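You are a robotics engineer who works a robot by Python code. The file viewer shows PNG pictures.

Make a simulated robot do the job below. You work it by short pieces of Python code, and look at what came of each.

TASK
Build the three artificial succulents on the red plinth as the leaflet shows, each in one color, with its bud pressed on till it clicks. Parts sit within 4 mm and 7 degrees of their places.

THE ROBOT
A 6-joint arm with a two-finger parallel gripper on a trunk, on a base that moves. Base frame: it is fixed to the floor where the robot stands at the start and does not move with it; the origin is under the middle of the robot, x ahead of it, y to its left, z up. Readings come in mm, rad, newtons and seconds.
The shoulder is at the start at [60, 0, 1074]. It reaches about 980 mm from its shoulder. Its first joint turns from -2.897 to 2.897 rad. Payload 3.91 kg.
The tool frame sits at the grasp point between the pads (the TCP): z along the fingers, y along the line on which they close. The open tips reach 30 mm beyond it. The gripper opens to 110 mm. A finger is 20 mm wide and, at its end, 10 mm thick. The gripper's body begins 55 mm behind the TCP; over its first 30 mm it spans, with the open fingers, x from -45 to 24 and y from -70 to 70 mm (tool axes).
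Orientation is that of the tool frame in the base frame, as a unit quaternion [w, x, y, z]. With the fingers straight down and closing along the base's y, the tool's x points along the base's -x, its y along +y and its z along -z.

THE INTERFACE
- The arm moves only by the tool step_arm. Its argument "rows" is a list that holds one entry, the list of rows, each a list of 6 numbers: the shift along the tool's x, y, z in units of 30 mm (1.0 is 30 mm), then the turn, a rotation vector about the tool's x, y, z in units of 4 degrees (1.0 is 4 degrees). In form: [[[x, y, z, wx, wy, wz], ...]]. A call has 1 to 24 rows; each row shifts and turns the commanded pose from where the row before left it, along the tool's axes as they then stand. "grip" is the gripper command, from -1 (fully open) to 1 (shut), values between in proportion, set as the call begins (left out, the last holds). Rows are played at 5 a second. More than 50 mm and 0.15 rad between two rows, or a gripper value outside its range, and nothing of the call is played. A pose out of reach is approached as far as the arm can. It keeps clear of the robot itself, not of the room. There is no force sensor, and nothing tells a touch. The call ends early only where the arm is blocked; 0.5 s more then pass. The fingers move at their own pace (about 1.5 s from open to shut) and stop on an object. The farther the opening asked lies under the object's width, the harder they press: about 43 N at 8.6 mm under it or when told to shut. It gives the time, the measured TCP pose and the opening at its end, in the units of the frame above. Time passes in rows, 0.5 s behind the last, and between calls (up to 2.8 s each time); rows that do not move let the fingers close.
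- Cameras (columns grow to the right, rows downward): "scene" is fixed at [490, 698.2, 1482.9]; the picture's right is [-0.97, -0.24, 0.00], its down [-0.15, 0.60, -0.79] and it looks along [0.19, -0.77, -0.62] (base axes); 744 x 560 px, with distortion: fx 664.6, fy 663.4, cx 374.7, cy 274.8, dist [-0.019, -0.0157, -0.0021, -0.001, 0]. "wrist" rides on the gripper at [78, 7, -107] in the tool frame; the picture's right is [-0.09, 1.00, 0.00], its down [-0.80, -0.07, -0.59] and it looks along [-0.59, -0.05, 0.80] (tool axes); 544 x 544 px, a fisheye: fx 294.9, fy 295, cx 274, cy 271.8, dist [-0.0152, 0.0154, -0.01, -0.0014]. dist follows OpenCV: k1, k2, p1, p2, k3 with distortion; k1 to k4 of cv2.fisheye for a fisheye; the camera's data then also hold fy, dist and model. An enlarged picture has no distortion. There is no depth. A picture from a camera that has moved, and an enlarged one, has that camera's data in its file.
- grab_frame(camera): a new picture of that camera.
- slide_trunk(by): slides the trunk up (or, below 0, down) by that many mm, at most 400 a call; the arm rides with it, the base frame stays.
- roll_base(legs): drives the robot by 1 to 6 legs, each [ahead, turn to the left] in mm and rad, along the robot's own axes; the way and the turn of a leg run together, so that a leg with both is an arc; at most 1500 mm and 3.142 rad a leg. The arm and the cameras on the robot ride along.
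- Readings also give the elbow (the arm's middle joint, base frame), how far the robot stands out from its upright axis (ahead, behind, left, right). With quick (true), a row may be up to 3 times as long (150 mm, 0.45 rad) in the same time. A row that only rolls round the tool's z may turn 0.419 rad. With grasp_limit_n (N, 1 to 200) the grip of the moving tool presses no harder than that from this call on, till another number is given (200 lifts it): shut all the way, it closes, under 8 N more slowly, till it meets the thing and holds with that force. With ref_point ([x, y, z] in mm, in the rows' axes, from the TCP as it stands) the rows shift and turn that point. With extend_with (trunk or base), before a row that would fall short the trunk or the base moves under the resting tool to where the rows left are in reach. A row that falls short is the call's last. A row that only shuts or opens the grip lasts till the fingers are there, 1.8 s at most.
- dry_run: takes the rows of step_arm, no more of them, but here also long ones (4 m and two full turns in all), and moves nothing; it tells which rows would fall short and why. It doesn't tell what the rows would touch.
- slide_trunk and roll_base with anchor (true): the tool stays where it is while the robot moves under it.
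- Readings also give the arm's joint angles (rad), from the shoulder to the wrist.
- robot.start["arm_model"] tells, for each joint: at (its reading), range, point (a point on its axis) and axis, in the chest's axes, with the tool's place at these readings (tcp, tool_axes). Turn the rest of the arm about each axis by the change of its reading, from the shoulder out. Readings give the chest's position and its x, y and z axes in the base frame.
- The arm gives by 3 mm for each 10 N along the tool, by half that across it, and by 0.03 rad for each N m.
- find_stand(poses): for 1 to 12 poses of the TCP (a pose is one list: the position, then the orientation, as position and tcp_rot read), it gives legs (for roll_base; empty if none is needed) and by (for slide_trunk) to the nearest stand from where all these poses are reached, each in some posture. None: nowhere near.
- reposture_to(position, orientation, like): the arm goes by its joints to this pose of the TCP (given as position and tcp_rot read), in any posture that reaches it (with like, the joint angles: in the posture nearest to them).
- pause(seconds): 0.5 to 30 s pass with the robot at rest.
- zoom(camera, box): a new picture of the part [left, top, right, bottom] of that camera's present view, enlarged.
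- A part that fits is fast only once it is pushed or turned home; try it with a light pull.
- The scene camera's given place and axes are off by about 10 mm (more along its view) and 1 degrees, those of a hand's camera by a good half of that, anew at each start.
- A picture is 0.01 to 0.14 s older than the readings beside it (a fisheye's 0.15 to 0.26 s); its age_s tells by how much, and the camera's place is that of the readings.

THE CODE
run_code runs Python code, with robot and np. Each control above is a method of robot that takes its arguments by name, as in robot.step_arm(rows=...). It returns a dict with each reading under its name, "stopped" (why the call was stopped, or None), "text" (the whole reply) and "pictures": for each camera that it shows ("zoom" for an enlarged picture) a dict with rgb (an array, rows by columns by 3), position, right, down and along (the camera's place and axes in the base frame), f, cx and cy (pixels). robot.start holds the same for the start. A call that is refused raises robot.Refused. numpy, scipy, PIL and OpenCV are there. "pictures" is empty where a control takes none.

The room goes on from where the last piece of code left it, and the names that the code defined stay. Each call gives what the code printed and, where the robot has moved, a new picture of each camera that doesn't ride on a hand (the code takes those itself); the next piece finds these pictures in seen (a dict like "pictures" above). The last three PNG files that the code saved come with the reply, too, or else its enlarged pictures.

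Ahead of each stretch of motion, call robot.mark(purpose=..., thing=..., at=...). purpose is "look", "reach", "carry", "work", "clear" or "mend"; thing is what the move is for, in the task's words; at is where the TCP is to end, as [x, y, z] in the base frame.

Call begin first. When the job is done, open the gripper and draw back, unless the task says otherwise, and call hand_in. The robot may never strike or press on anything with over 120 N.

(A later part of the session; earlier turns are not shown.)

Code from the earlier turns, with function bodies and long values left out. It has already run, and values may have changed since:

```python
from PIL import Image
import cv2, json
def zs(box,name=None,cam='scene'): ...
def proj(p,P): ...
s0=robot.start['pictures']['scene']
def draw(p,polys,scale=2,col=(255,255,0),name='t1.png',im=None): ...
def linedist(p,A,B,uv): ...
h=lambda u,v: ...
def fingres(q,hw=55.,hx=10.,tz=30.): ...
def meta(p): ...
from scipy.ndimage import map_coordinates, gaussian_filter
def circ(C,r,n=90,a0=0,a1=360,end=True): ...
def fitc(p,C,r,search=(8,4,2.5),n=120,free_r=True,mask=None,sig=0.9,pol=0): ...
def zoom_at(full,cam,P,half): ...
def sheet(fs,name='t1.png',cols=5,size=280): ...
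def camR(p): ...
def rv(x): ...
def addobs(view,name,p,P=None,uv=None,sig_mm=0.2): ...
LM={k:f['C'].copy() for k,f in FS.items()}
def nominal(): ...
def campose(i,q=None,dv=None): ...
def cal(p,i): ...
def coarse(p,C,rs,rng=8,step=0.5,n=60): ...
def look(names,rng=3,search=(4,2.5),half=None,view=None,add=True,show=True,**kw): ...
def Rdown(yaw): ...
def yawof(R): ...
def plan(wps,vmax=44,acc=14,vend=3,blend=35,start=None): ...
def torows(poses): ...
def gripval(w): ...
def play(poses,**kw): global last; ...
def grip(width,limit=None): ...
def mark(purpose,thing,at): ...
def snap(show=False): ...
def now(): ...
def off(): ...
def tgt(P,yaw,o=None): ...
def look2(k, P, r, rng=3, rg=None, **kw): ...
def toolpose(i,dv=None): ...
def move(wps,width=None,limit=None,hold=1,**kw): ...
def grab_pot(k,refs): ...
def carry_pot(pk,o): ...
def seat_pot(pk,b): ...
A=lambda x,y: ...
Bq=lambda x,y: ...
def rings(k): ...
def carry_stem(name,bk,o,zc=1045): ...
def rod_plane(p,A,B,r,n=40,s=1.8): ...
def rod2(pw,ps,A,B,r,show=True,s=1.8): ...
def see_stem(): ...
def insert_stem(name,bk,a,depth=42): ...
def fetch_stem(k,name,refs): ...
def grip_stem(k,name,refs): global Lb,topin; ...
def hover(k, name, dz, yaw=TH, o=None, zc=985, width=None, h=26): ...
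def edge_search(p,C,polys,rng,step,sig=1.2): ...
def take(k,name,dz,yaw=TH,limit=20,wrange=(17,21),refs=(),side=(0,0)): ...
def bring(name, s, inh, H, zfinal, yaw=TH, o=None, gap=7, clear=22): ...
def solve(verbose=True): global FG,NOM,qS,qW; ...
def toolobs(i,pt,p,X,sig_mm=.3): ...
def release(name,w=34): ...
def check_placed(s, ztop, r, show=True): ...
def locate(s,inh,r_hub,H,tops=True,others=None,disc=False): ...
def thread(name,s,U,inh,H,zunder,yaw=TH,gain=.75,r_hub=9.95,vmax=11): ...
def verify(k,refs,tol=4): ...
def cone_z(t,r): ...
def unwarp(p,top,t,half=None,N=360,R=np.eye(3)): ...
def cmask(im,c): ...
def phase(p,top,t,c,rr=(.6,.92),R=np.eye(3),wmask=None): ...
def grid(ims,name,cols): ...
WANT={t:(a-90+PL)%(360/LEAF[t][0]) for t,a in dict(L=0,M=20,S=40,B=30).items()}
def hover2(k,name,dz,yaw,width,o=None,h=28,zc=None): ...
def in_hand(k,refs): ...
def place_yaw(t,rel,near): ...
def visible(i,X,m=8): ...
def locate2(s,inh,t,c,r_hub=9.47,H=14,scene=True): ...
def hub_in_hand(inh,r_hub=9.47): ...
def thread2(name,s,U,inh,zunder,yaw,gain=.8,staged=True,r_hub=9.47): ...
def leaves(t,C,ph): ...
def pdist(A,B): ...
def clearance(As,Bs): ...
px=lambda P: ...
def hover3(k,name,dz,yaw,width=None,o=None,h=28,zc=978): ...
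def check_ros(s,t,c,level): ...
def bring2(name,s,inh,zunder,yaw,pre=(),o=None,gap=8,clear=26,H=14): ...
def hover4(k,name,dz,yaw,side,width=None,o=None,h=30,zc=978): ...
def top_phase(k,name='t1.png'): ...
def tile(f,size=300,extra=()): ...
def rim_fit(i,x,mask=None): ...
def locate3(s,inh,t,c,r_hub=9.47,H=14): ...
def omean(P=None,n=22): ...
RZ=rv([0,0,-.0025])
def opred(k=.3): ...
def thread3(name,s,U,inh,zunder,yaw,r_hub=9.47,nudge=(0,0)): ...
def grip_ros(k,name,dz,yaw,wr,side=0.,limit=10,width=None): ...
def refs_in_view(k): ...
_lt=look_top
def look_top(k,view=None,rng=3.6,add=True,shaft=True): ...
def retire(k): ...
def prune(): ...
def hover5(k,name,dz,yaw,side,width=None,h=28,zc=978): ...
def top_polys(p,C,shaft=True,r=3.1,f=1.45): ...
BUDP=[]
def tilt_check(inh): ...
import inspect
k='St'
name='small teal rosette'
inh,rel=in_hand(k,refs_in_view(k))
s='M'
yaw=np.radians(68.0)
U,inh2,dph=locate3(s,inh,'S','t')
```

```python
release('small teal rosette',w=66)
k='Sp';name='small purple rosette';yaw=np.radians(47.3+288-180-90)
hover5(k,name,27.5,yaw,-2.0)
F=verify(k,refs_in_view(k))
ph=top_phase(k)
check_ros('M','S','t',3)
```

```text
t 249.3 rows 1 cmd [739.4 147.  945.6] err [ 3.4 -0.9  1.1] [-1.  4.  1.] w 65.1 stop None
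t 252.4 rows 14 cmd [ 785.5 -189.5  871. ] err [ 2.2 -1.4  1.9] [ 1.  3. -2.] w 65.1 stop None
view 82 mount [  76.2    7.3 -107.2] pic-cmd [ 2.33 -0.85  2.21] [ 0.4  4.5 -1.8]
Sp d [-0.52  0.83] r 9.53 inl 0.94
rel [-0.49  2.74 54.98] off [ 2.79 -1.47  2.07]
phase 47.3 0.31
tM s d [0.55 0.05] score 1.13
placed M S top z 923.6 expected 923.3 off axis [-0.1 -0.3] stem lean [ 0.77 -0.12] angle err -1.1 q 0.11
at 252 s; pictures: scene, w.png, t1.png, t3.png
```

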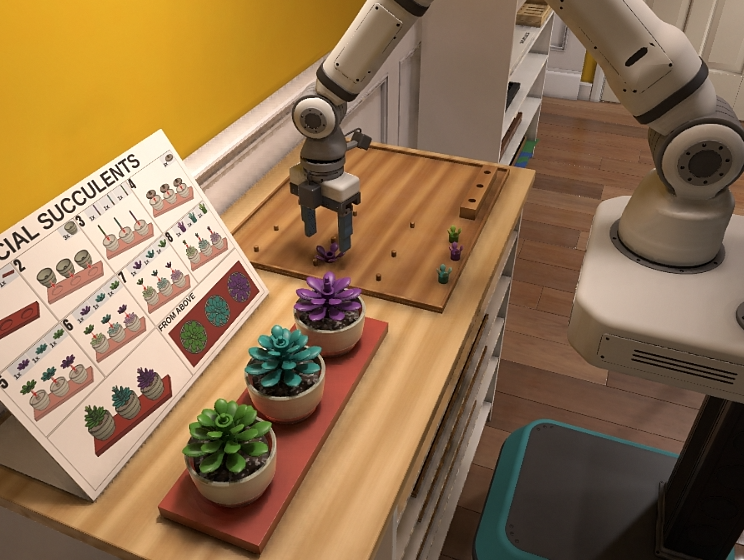

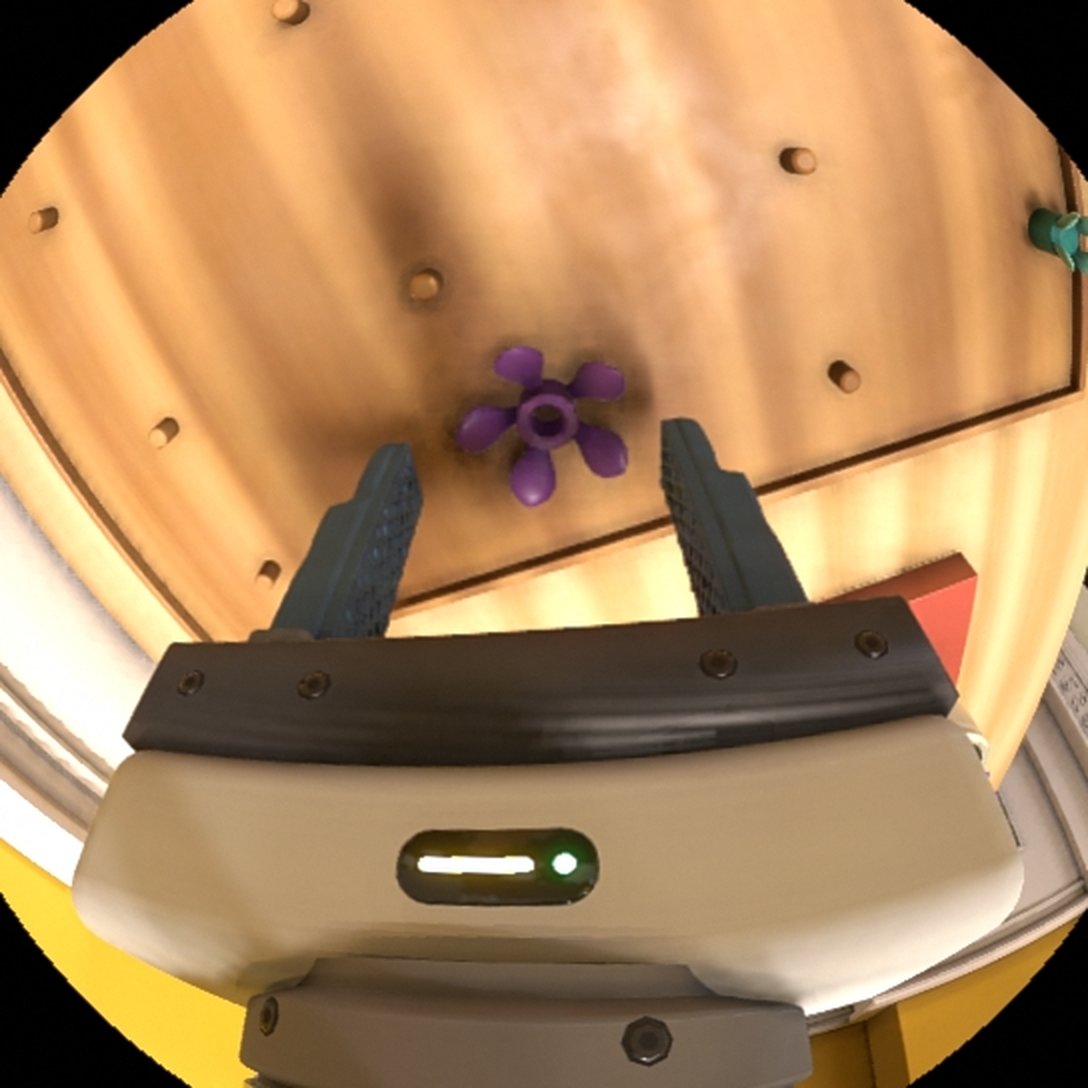

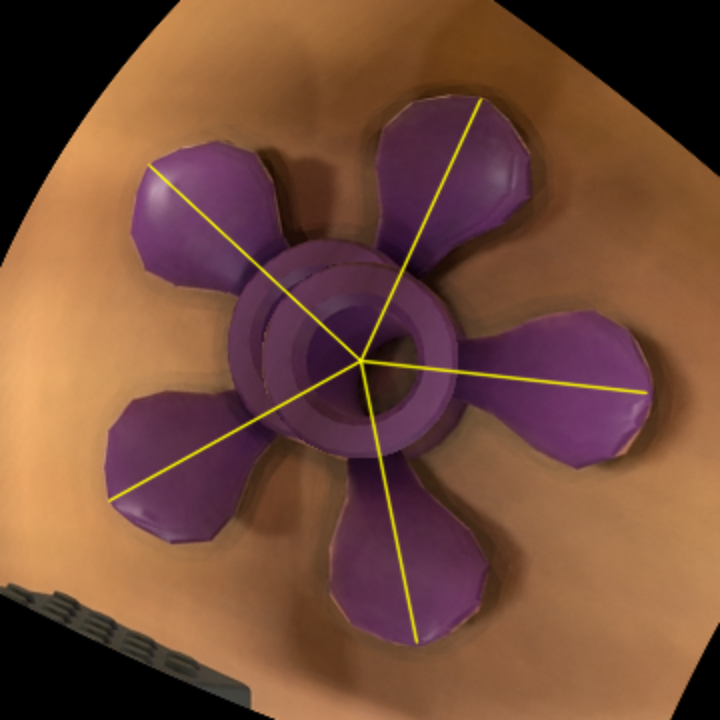

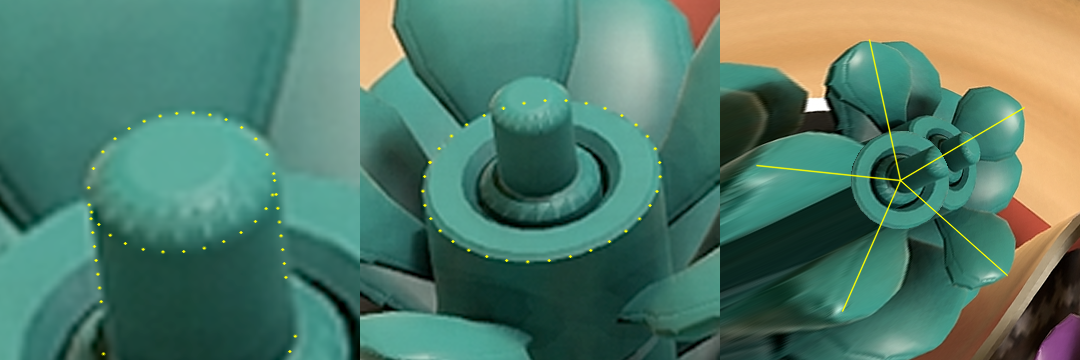

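```python
grip_ros(k,name,27.5,yaw,(47,55),side=-2.0)
inh,rel=in_hand(k,refs_in_view(k))
yaw=place_yaw('S',rel,np.radians(100));print(np.degrees(yaw))
s='R';retire('t'+s);f=look_top('t'+s,'s');solve(False);print(LM['tR'],LM['pR'],LM['rR'])
```

```text
t 253.8 rows 5 cmd [ 785.2 -189.2  843. ] err [ 2.3 -1.8  3.5] [ 1.  3. -2.] w 65.1 stop None
t 255.3 rows 1 cmd [ 785.2 -189.2  843. ] err [ 2.2 -1.8  3.6] [ 1.  3. -2.] w 50.4 stop None
view 83 mount [  74.8    8.2 -105.7] pic-cmd [ 2.26 -0.51  3.1 ] [-0.9  4.  -0.9]
Sp d [-0.07  0.56] r 9.48 inl 0.88
Sp d [-0.61  0.35] r 9.47 inl 0.85
in hand [-0.13  1.86 28.05] moved [-0.07  0.56  0.  ] scene-wrist [-0.53 -0.21  0.  ]
phase 47.3 q 0.26
103.51445674951628
tR s d [0. 0.] score 1.7
[723.58570511  18.19250181 932.71025193] [722.8996129   18.75147287 819.5804366 ] [722.58782478  17.78386393 877.3831269 ]
at 255 s; pictures: scene, w.png, t1.png
```

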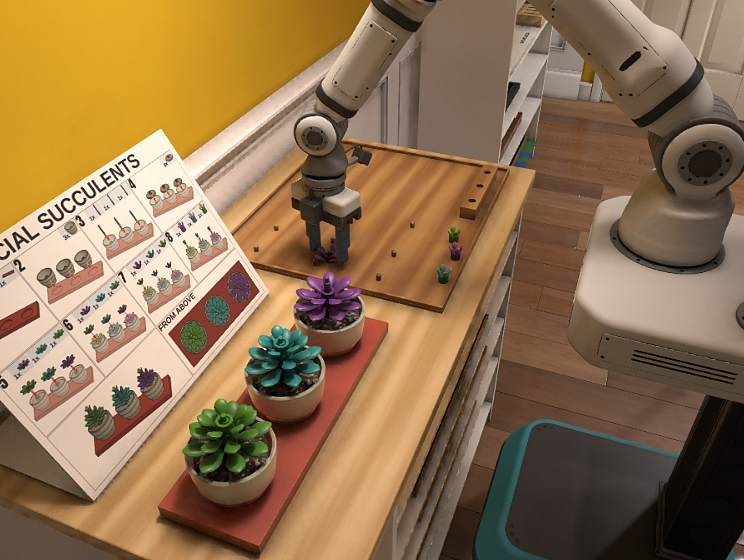

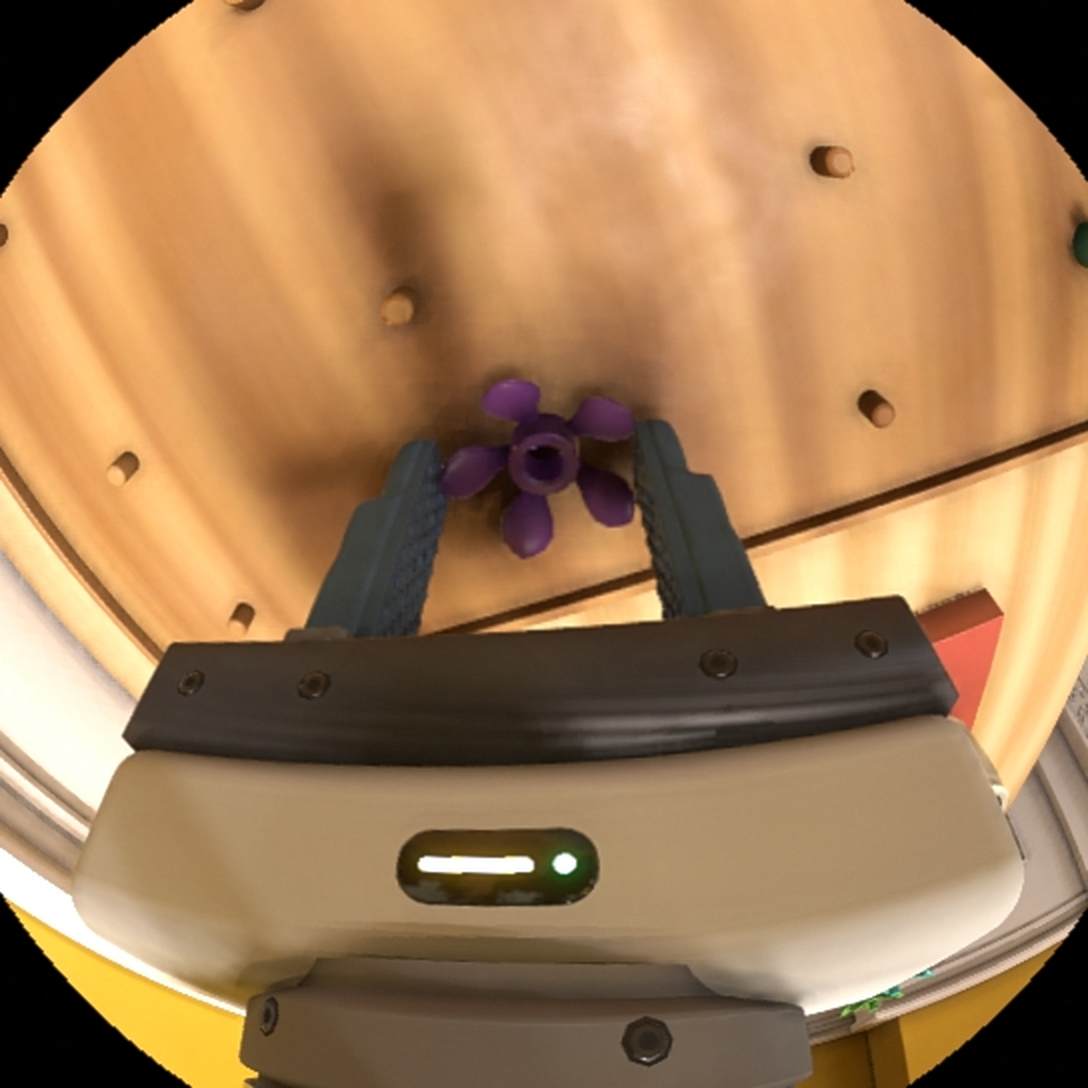

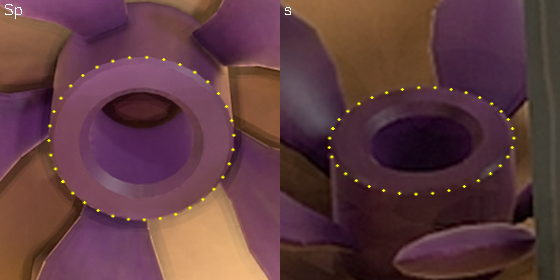

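```python
bring2(name,s,inh,LM['bL'][2]+52,yaw,o=(omean(LM['t'+s]),RZ))
U,inh2,dph=locate3(s,inh,'S','p')
tilt_check(inh2)
```

```text
t 258.2 rows 14 cmd [722.9  19.2 980. ] err [2.5 1.  4.4] [-1. -2. -5.] w 50.4 stop None
view 84 mount [  77.1    7.8 -106.7] pic-cmd [2.27 1.   4.55] [-1.1 -2.6 -5.7]
rR d [-0.56  0.47] inl 0.27
in hand now [-0.1   1.84 28.05] change [ 0.03 -0.01  0.  ] r 9.48
scene says [-0.09 -0.48  0.  ] inl 0.72
fused shift [-0.11 -0.18  0.19]
underside - stem top [0.26 1.16 9.75] tilt [ 2.9 -1.4] off [2.68 0.71 4.43] dv [ 0.41 -0.29 -0.12] turn needed -2.4 q 0.12
hub top in hand [-0.46  1.82 28.04] tilt deg [ 0.3 -0.2]
at 258 s; pictures: scene, t2.png, t1.png, t3.png
```

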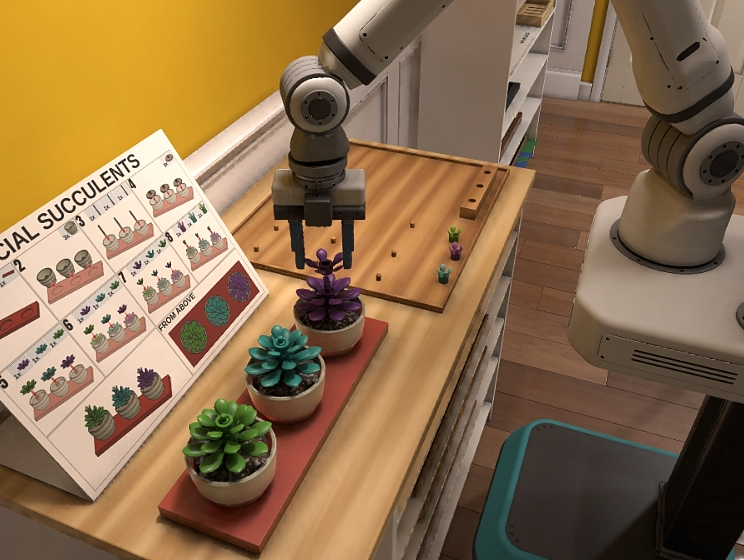

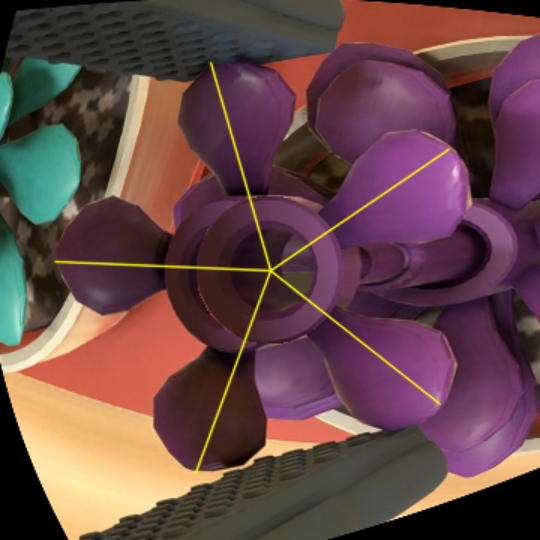

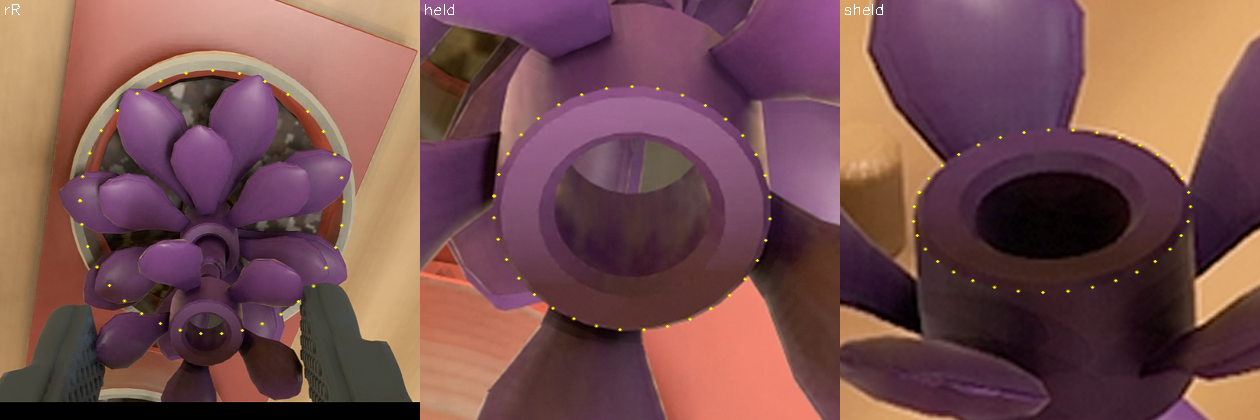

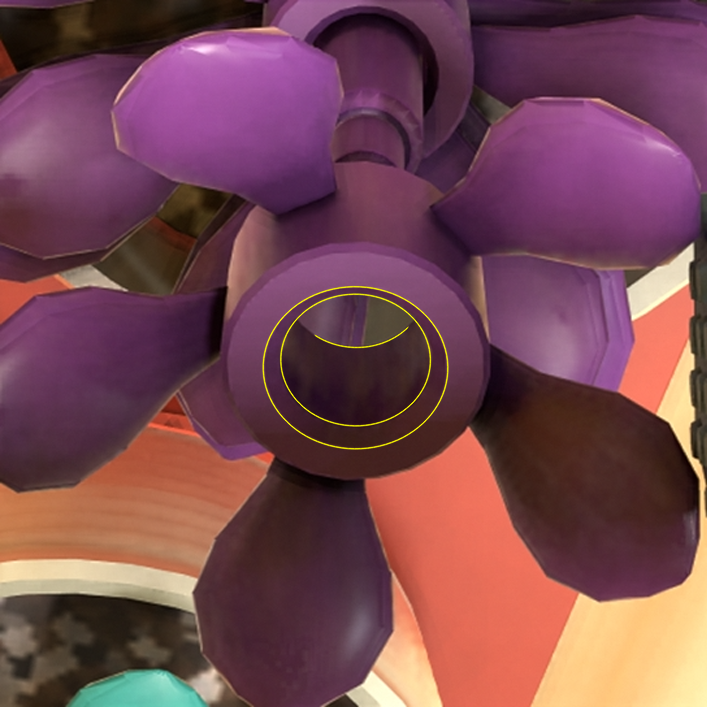

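```python
thread3(name,s,U,inh2,LM['bL'][2]+52-.3,yaw,nudge=(-.5,.3))
```

```text
t 259.6 rows 5 cmd [722.9  18.9 957.1] err [ 1.4 -0.1  2.7] [-1. -2. -5.] w 50.4 stop None
view 85 mount [  77.     6.9 -107.9] pic-cmd [1.66 0.07 3.37] [-1.6 -1.7 -6.7]
slip at shoulder [-0.01  0.01 -0.  ] off [1.66 0.07 3.37] predicted [ 2.59 -0.17  4.01]
t 260.5 rows 4 cmd [722.4  19.2 946.9] err [3.  0.4 4.9] [-1. -2. -5.] w 50.4 stop None
view 86 mount [  77.     8.1 -105.4] pic-cmd [2.62 0.45 4.37] [-0.8 -1.6 -5.9]
slip [-0.03  0.   -0.  ] tool - target [0.04 0.62 0.36] off [2.62 0.45 4.37]
at 261 s; pictures: scene, t1.png
```

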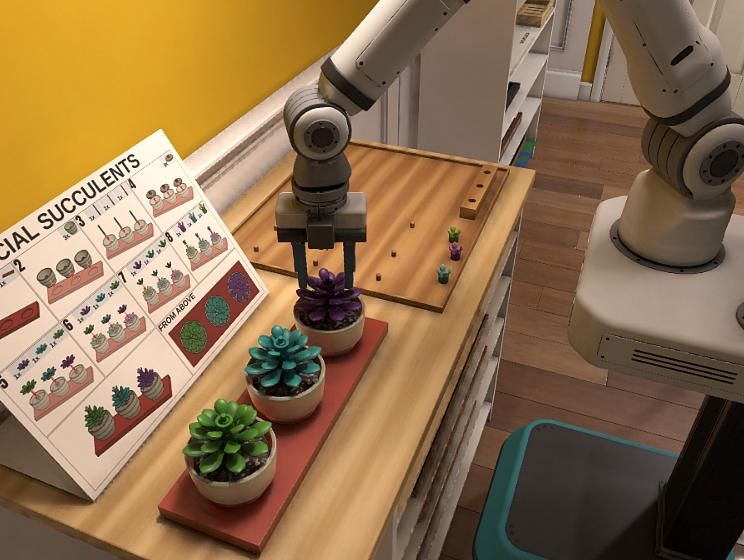

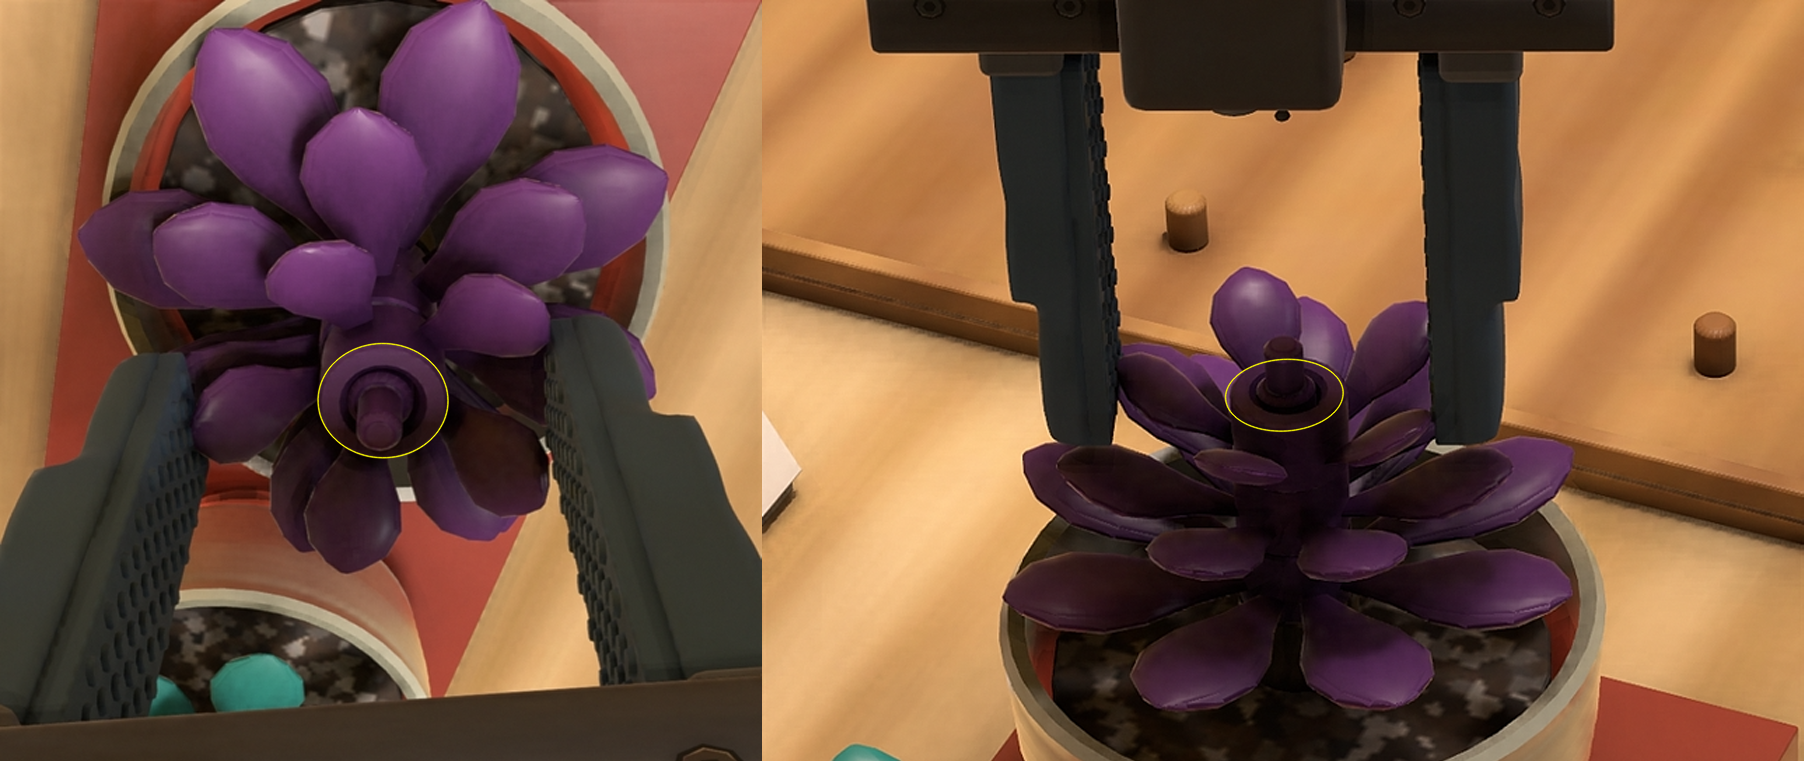

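```python
print(type(BUDP), list(BUDP.keys()) if isinstance(BUDP,dict) else len(BUDP))
ims=[]
for k_ in ('Bg','Bp','Bt'):
    p=cal(zoom_at(cal(s0,'s'),'scene',LM[k_],25),'s')
    B=LM[k_].copy()
    ims.append(draw(p,[circ([B[0],B[1],804.1],8.6),circ([B[0],B[1],818.8],5)],name=None,scale=1.2)[:,130:-130])
Image.fromarray(np.hstack(ims)).save('t1.png')
ims=[v['rgb'] for v in (BUDP.values() if isinstance(BUDP,dict) else BUDP)]
Image.fromarray(np.hstack([cv2.resize(i_,None,fx=1.4,fy=1.4,interpolation=cv2.INTER_CUBIC) for i_ in ims])).save('t2.png')
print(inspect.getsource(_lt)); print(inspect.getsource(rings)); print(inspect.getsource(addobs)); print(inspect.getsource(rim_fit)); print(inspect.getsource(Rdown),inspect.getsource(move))
```

```text
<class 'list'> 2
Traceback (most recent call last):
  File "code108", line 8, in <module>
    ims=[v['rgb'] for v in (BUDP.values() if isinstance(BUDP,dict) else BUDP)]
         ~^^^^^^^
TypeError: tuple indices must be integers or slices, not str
at 261 s; pictures: t1.png
```

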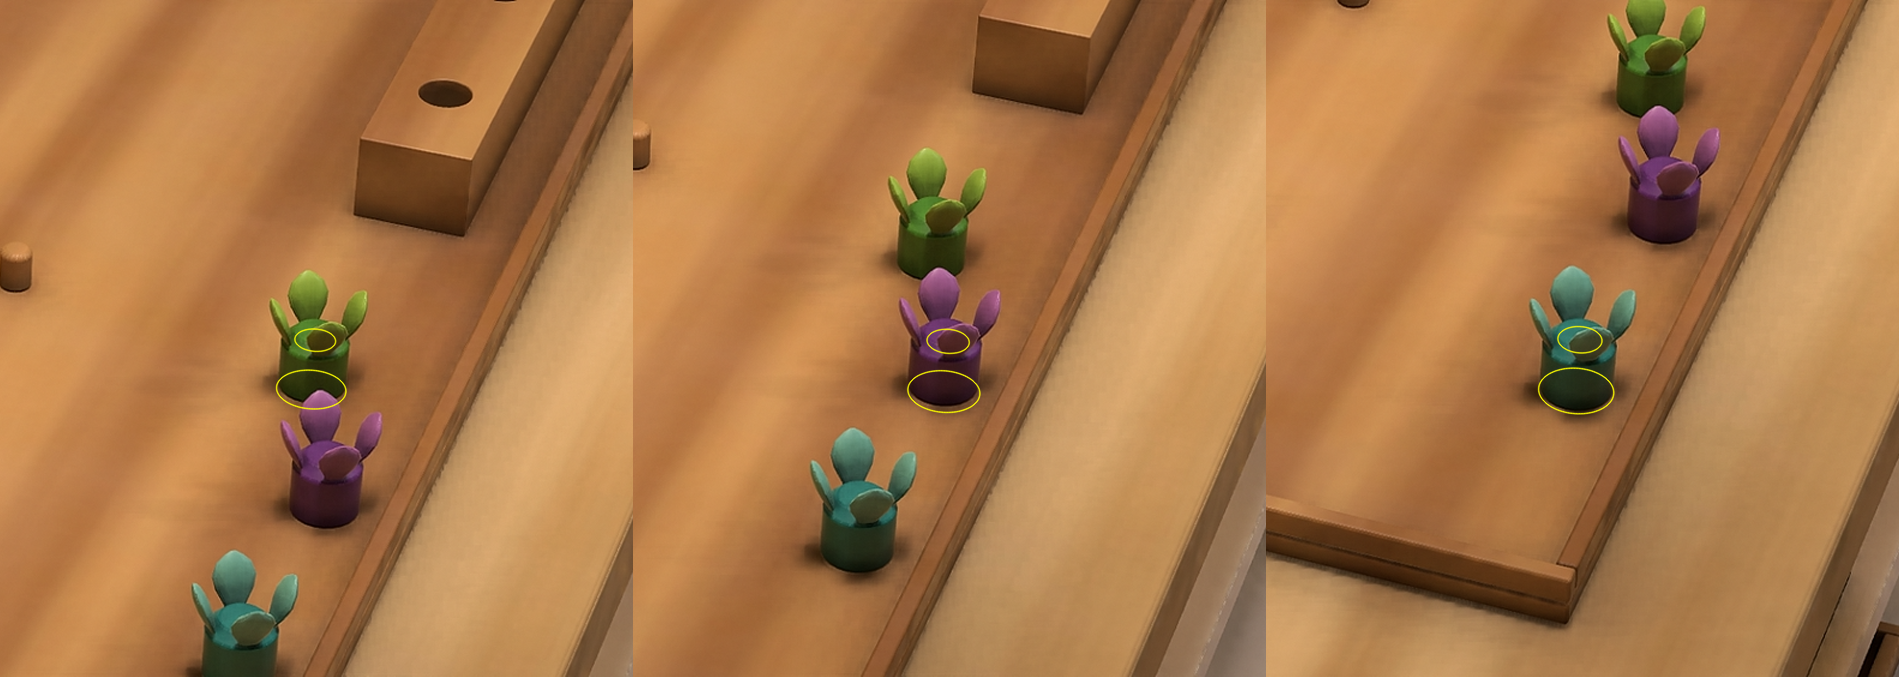

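```python
print([[type(x) for x in b] for b in BUDP])
ims=[[x for x in b if isinstance(x,dict)][0]['rgb'] for b in BUDP]
Image.fromarray(np.hstack([cv2.resize(i_,None,fx=1.5,fy=1.5,interpolation=cv2.INTER_CUBIC) for i_ in ims])).save('t2.png')
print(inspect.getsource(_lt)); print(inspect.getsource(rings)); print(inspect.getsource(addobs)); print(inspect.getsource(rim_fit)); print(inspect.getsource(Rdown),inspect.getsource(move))
p=zs([150,195,240,285]);Image.fromarray(cv2.resize(p['rgb'],None,fx=1.6,fy=1.6,interpolation=cv2.INTER_CUBIC)).save('t1.png')
p=zs([30,330,190,460]);Image.fromarray(cv2.resize(p['rgb'],None,fx=1.6,fy=1.6,interpolation=cv2.INTER_CUBIC)).save('t3.png')
```

```text
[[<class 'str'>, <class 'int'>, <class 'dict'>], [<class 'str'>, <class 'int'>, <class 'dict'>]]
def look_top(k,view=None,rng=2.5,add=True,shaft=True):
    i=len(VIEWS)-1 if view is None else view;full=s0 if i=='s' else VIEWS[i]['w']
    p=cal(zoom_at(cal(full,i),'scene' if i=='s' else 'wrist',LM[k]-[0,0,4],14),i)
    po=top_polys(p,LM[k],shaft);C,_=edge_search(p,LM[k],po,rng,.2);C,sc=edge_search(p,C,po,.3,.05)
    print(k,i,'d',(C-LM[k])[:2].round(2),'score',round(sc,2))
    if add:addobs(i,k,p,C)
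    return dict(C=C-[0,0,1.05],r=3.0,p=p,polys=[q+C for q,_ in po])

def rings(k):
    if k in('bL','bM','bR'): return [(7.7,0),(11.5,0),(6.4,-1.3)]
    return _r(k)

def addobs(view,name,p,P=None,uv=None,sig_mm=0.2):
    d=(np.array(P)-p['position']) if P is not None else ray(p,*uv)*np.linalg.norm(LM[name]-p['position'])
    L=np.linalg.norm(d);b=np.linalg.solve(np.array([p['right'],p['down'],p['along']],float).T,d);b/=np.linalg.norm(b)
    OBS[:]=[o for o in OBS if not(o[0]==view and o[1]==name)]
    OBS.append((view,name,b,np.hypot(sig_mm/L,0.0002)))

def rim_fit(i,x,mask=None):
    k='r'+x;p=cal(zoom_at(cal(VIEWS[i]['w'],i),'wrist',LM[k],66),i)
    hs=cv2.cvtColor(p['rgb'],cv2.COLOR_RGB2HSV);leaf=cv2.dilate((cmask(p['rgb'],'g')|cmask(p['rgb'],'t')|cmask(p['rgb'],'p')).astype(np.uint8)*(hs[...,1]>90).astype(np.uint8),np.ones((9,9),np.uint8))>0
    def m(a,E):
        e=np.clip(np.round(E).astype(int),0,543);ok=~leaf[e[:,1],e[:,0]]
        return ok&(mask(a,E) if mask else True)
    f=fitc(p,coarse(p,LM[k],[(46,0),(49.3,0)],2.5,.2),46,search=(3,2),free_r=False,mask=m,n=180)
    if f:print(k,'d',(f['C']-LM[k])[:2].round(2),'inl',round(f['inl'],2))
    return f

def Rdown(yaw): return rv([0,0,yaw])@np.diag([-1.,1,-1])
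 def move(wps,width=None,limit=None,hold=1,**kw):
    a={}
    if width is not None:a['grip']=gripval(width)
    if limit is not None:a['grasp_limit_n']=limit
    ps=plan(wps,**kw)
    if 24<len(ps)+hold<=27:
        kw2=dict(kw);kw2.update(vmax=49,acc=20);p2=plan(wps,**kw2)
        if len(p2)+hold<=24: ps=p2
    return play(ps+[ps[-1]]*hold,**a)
at 261 s; pictures: t2.png, t1.png, t3.png
```

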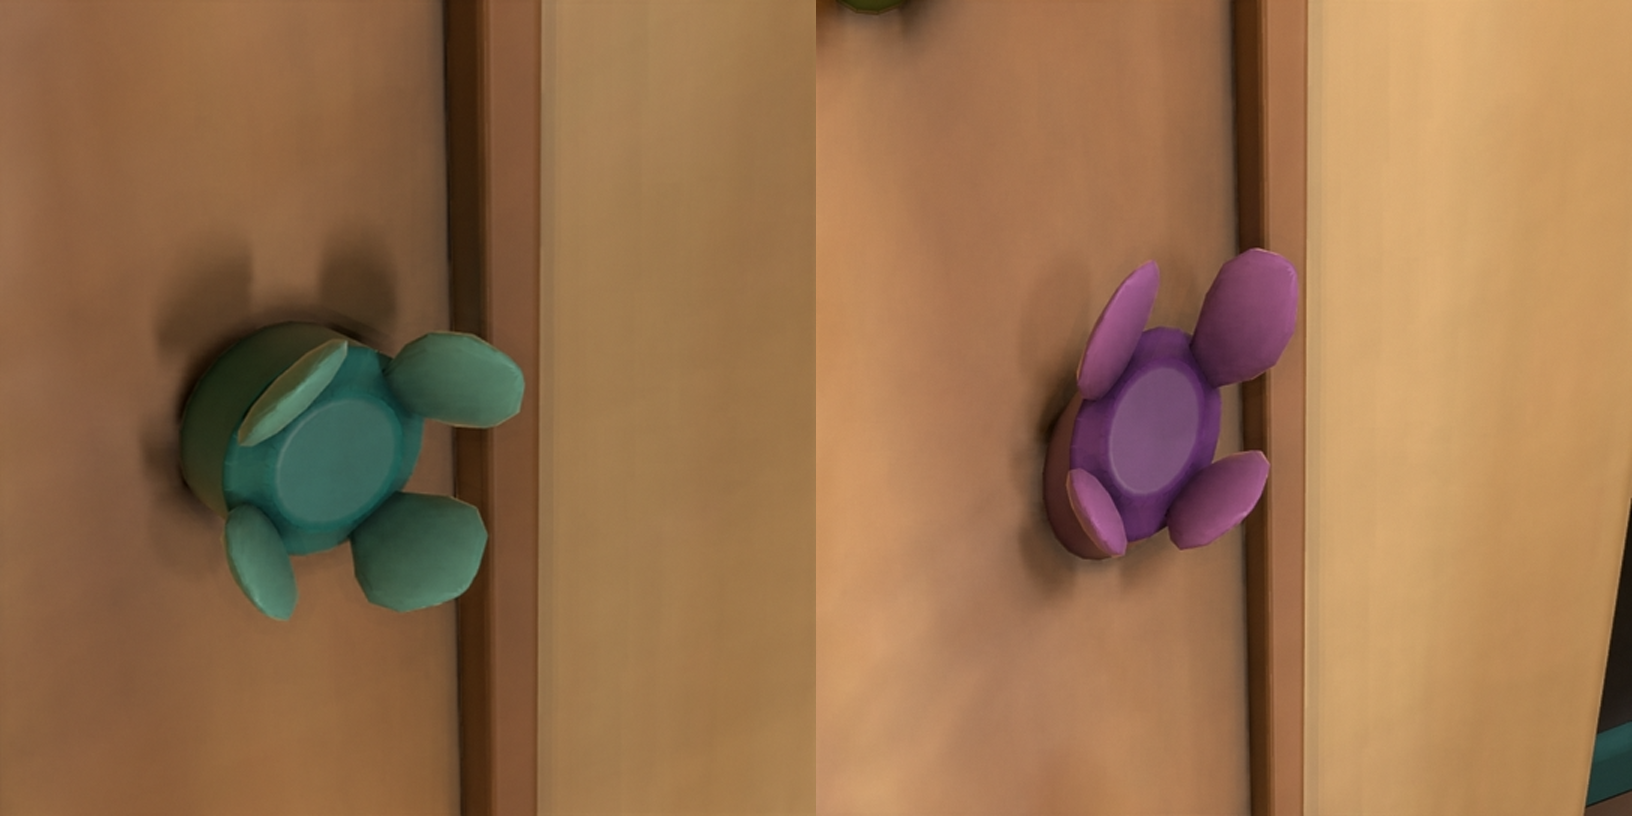

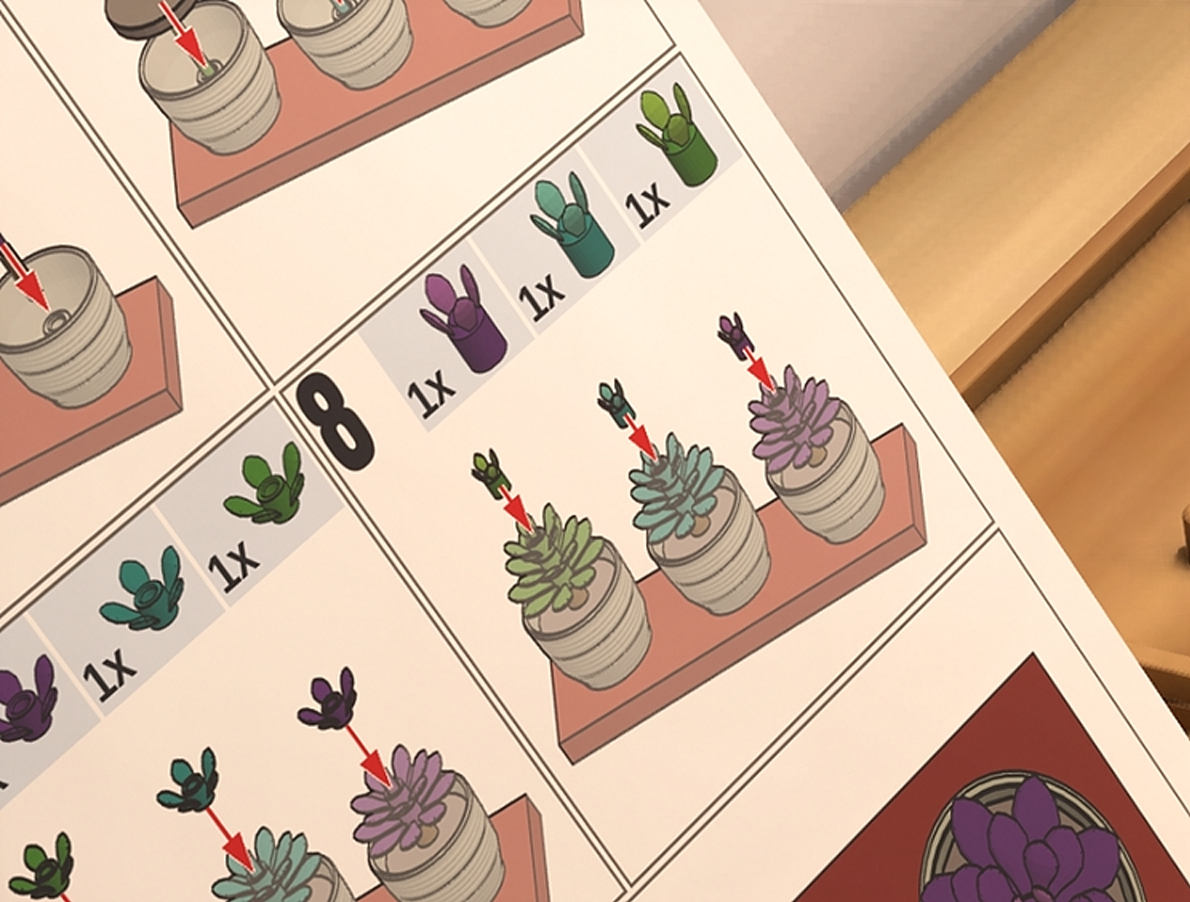

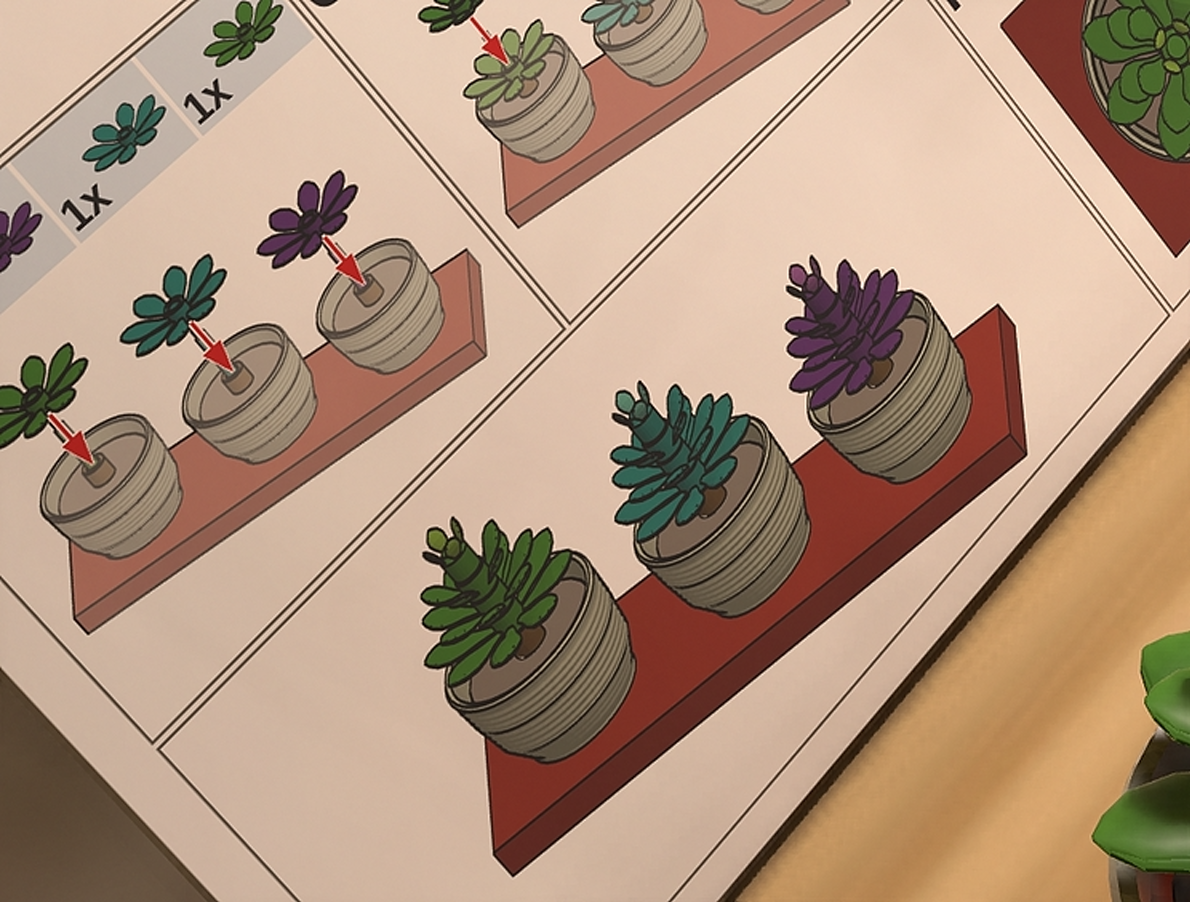

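```python
from scipy.optimize import minimize
ZF=LM['Sp'][2]-14;print('floor',ZF)
BD=dict(R0=8.5,H1=12.,R1=5.,H2=14.7)
def bud_polys(p,B,R0,H1,R1,H2,R=np.eye(3),top=True):
    d=R.T@(p['position']-B);az=np.degrees(np.arctan2(d[1],d[0]));po=[(circ([0,0,0],R0,50,az-80,az+80),1.5)]
    for sg in(-1,1):
        a=np.radians(az+sg*90);po.append((np.c_[np.full(14,R0*np.cos(a)),np.full(14,R0*np.sin(a)),np.linspace(.5,H1-2.5,14)],.4))
    if top: po.append((circ([0,0,H2],R1,60),1))
    return [(q@R.T,w) for q,w in po]
def grad(p,sig=1.2):
    img=gaussian_filter((p['rgb']/255.)**0.7,(sig,sig,0));return np.gradient(img,axis=(0,1))
def escore(p,G,po,C):
    gy,gx=G;sc=0
    for Q,wt in po:
        U=proj(p,Q+C);t=np.gradient(U,axis=0);t/=np.linalg.norm(t,axis=1)[:,None]
        m=np.sqrt(sum((map_coordinates(gx[...,c],[U[:,1],U[:,0]],order=1)*t[:,1]-map_coordinates(gy[...,c],[U[:,1],U[:,0]],order=1)*t[:,0])**2 for c in range(3)))
        sc+=wt*np.sqrt(m).mean()
    return sc
ims=[];PS={}
for nm,i_,p in BUDP:
    p=cal(p,i_);B=np.array([LM[nm][0],LM[nm][1],ZF])
    C,_=edge_search(p,B,bud_polys(p,B,**BD,top=False),3,.15);G=grad(p)
    T,_=edge_search(p,C,[(circ([0,0,14.7],5,60),1)],2.5,.1)
    print(nm,'base',C.round(2),'top',T.round(2))
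    ims.append(draw(p,[q+C for q,_ in bud_polys(p,B,**BD,top=False)]+[circ(T+[0,0,14.7],5),circ(C+[0,0,12],8.5)],name=None,scale=2.6)[400:1150,350:1100])
Image.fromarray(np.hstack(ims)).save('t1.png');ims=[]
for nm in ('Bg','Bp','Bt'):
    B=np.array([LM[nm][0],LM[nm][1],ZF]);p=cal(zoom_at(cal(s0,'s'),'scene',B+[0,0,10],20),'s')
    C,_=edge_search(p,B,bud_polys(p,B,**BD,top=False),4,.15);print(nm,'scene base',C.round(2))
    ims.append(draw(p,[q+C for q,_ in bud_polys(p,B,**BD)]+[circ(C+[0,0,12],8.5)],name=None,scale=3)[520:1120,820:1420])
Image.fromarray(np.hstack(ims)).save('t2.png')
```

```text
floor 804.1119451052035
Bt base [ 587.05 -174.99  804.11] top [ 586.35 -174.09  804.11]
Bp base [ 576.06 -243.88  804.11] top [ 575.86 -243.98  804.11]
Bg scene base [ 586.62 -297.01  804.11]
Bp scene base [ 576.56 -244.73  804.11]
Bt scene base [ 586.95 -175.69  804.11]
at 261 s; pictures: t1.png, t2.png
```

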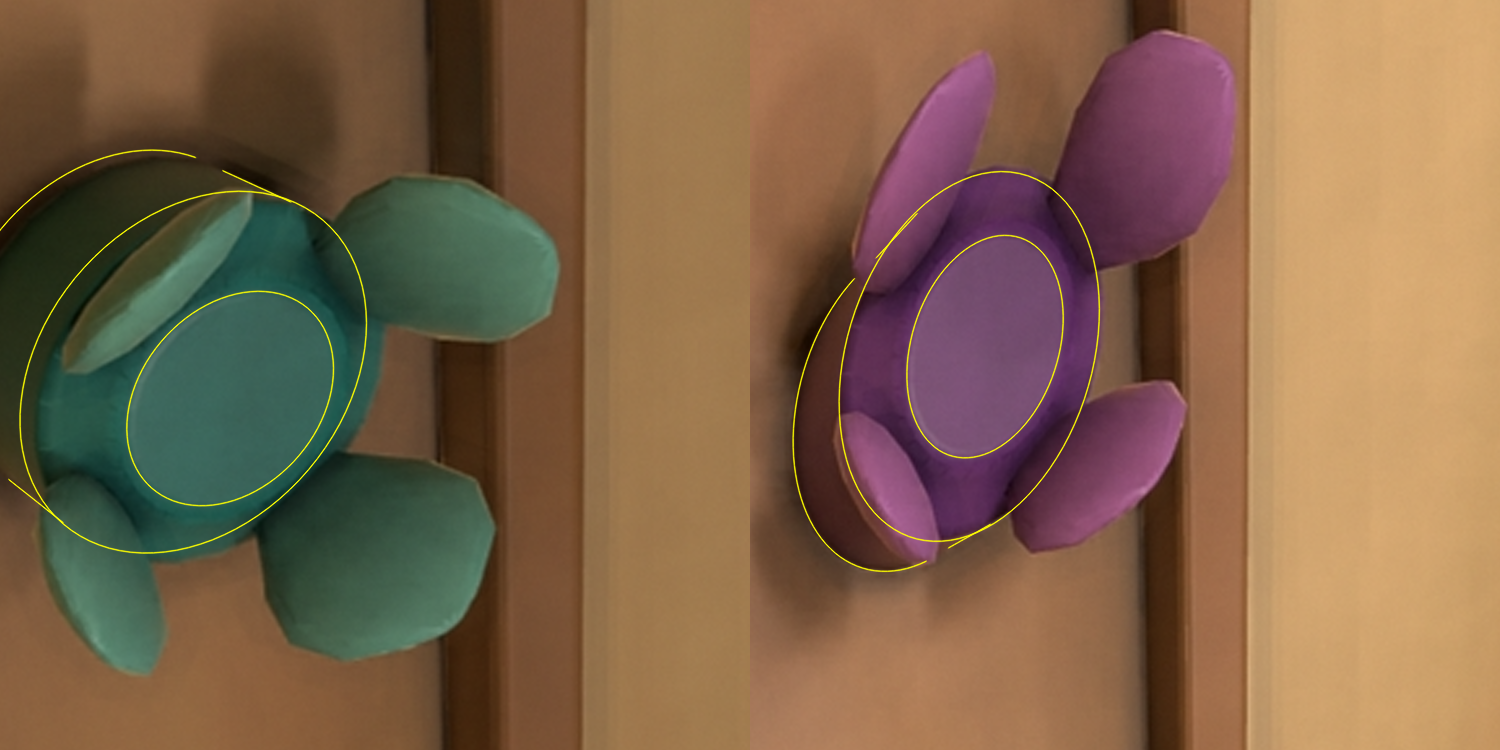

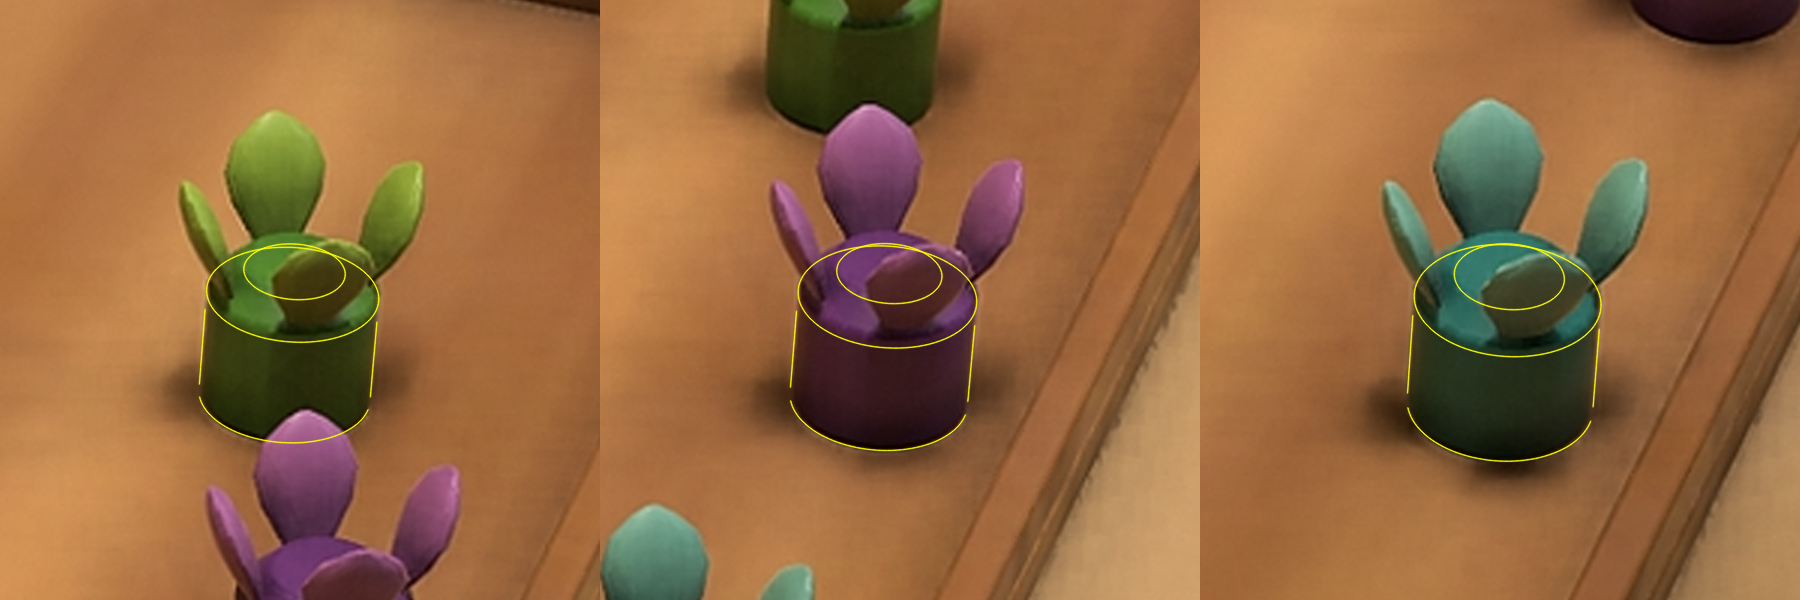

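```python
V=[]
for nm,i_,p in BUDP: V.append((nm,i_,cal(p,i_)))
for nm in ('Bg','Bp','Bt'):
    B=np.array([LM[nm][0],LM[nm][1]-1.5,ZF]);V.append((nm,'s',cal(zoom_at(cal(s0,'s'),'scene',B+[0,0,10],20),'s')))
GG=[grad(v[2]) for v in V]
xy0=[(586.9,-174.8),(576.1,-243.9),(586.6,-297.),(576.56,-244.7),(586.95,-175.7)]
def bp2(p,B,R0,H1,R1,H2,view):
    d=p['position']-B;az=np.degrees(np.arctan2(d[1],d[0]));po=bud_polys(p,B,R0,H1,R1,H2,top=view!='s')
    if view=='s': po.append((circ([0,0,H2],R1,20,az+150,az+210),.7))
    for g in range(4):
        a=WANT['B']+45+90*g
        if view!='s' and abs((a-az+180)%360-180)>60: po.append((circ([0,0,H1],R0,10,a-14,a+14),.3))
    return po
def f(x):
    return -sum(escore(v[2],G,bp2(v[2],np.r_[x[4+2*j:6+2*j],ZF],*x[:4],v[1]),np.r_[x[4+2*j:6+2*j],ZF]) for j,(v,G) in enumerate(zip(V,GG)))
x0=np.r_[8.4,13,5,16,np.ravel(xy0)]
r_=minimize(lambda d:f(x0+d),np.zeros(len(x0)),method='Powell',bounds=[(-.9,.9)]*len(x0),options=dict(xtol=.01,ftol=1e-4));x=x0+r_.x;print(x.round(2))
ims=[]
for j,v in enumerate(V):
    C=np.r_[x[4+2*j:6+2*j],ZF];p=v[2];im=draw(p,[q+C for q,_ in bp2(p,C,*x[:4],v[1])],name=None,scale=2.2 if v[1]!='s' else 3)
    c=((proj(p,C+[0,0,12])[0]+.5)*(2.2 if v[1]!='s' else 3)).astype(int);ims.append(im[c[1]-300:c[1]+300,c[0]-300:c[0]+300])
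Image.fromarray(np.hstack(ims[:2]+ims[4:])).save('t1.png')
```

```text
[   8.35   13.9     4.97   16.32  586.83 -174.86  576.35 -243.87  586.57
 -296.75  576.51 -244.54  587.   -175.26]
at 261 s; pictures: t1.png
```

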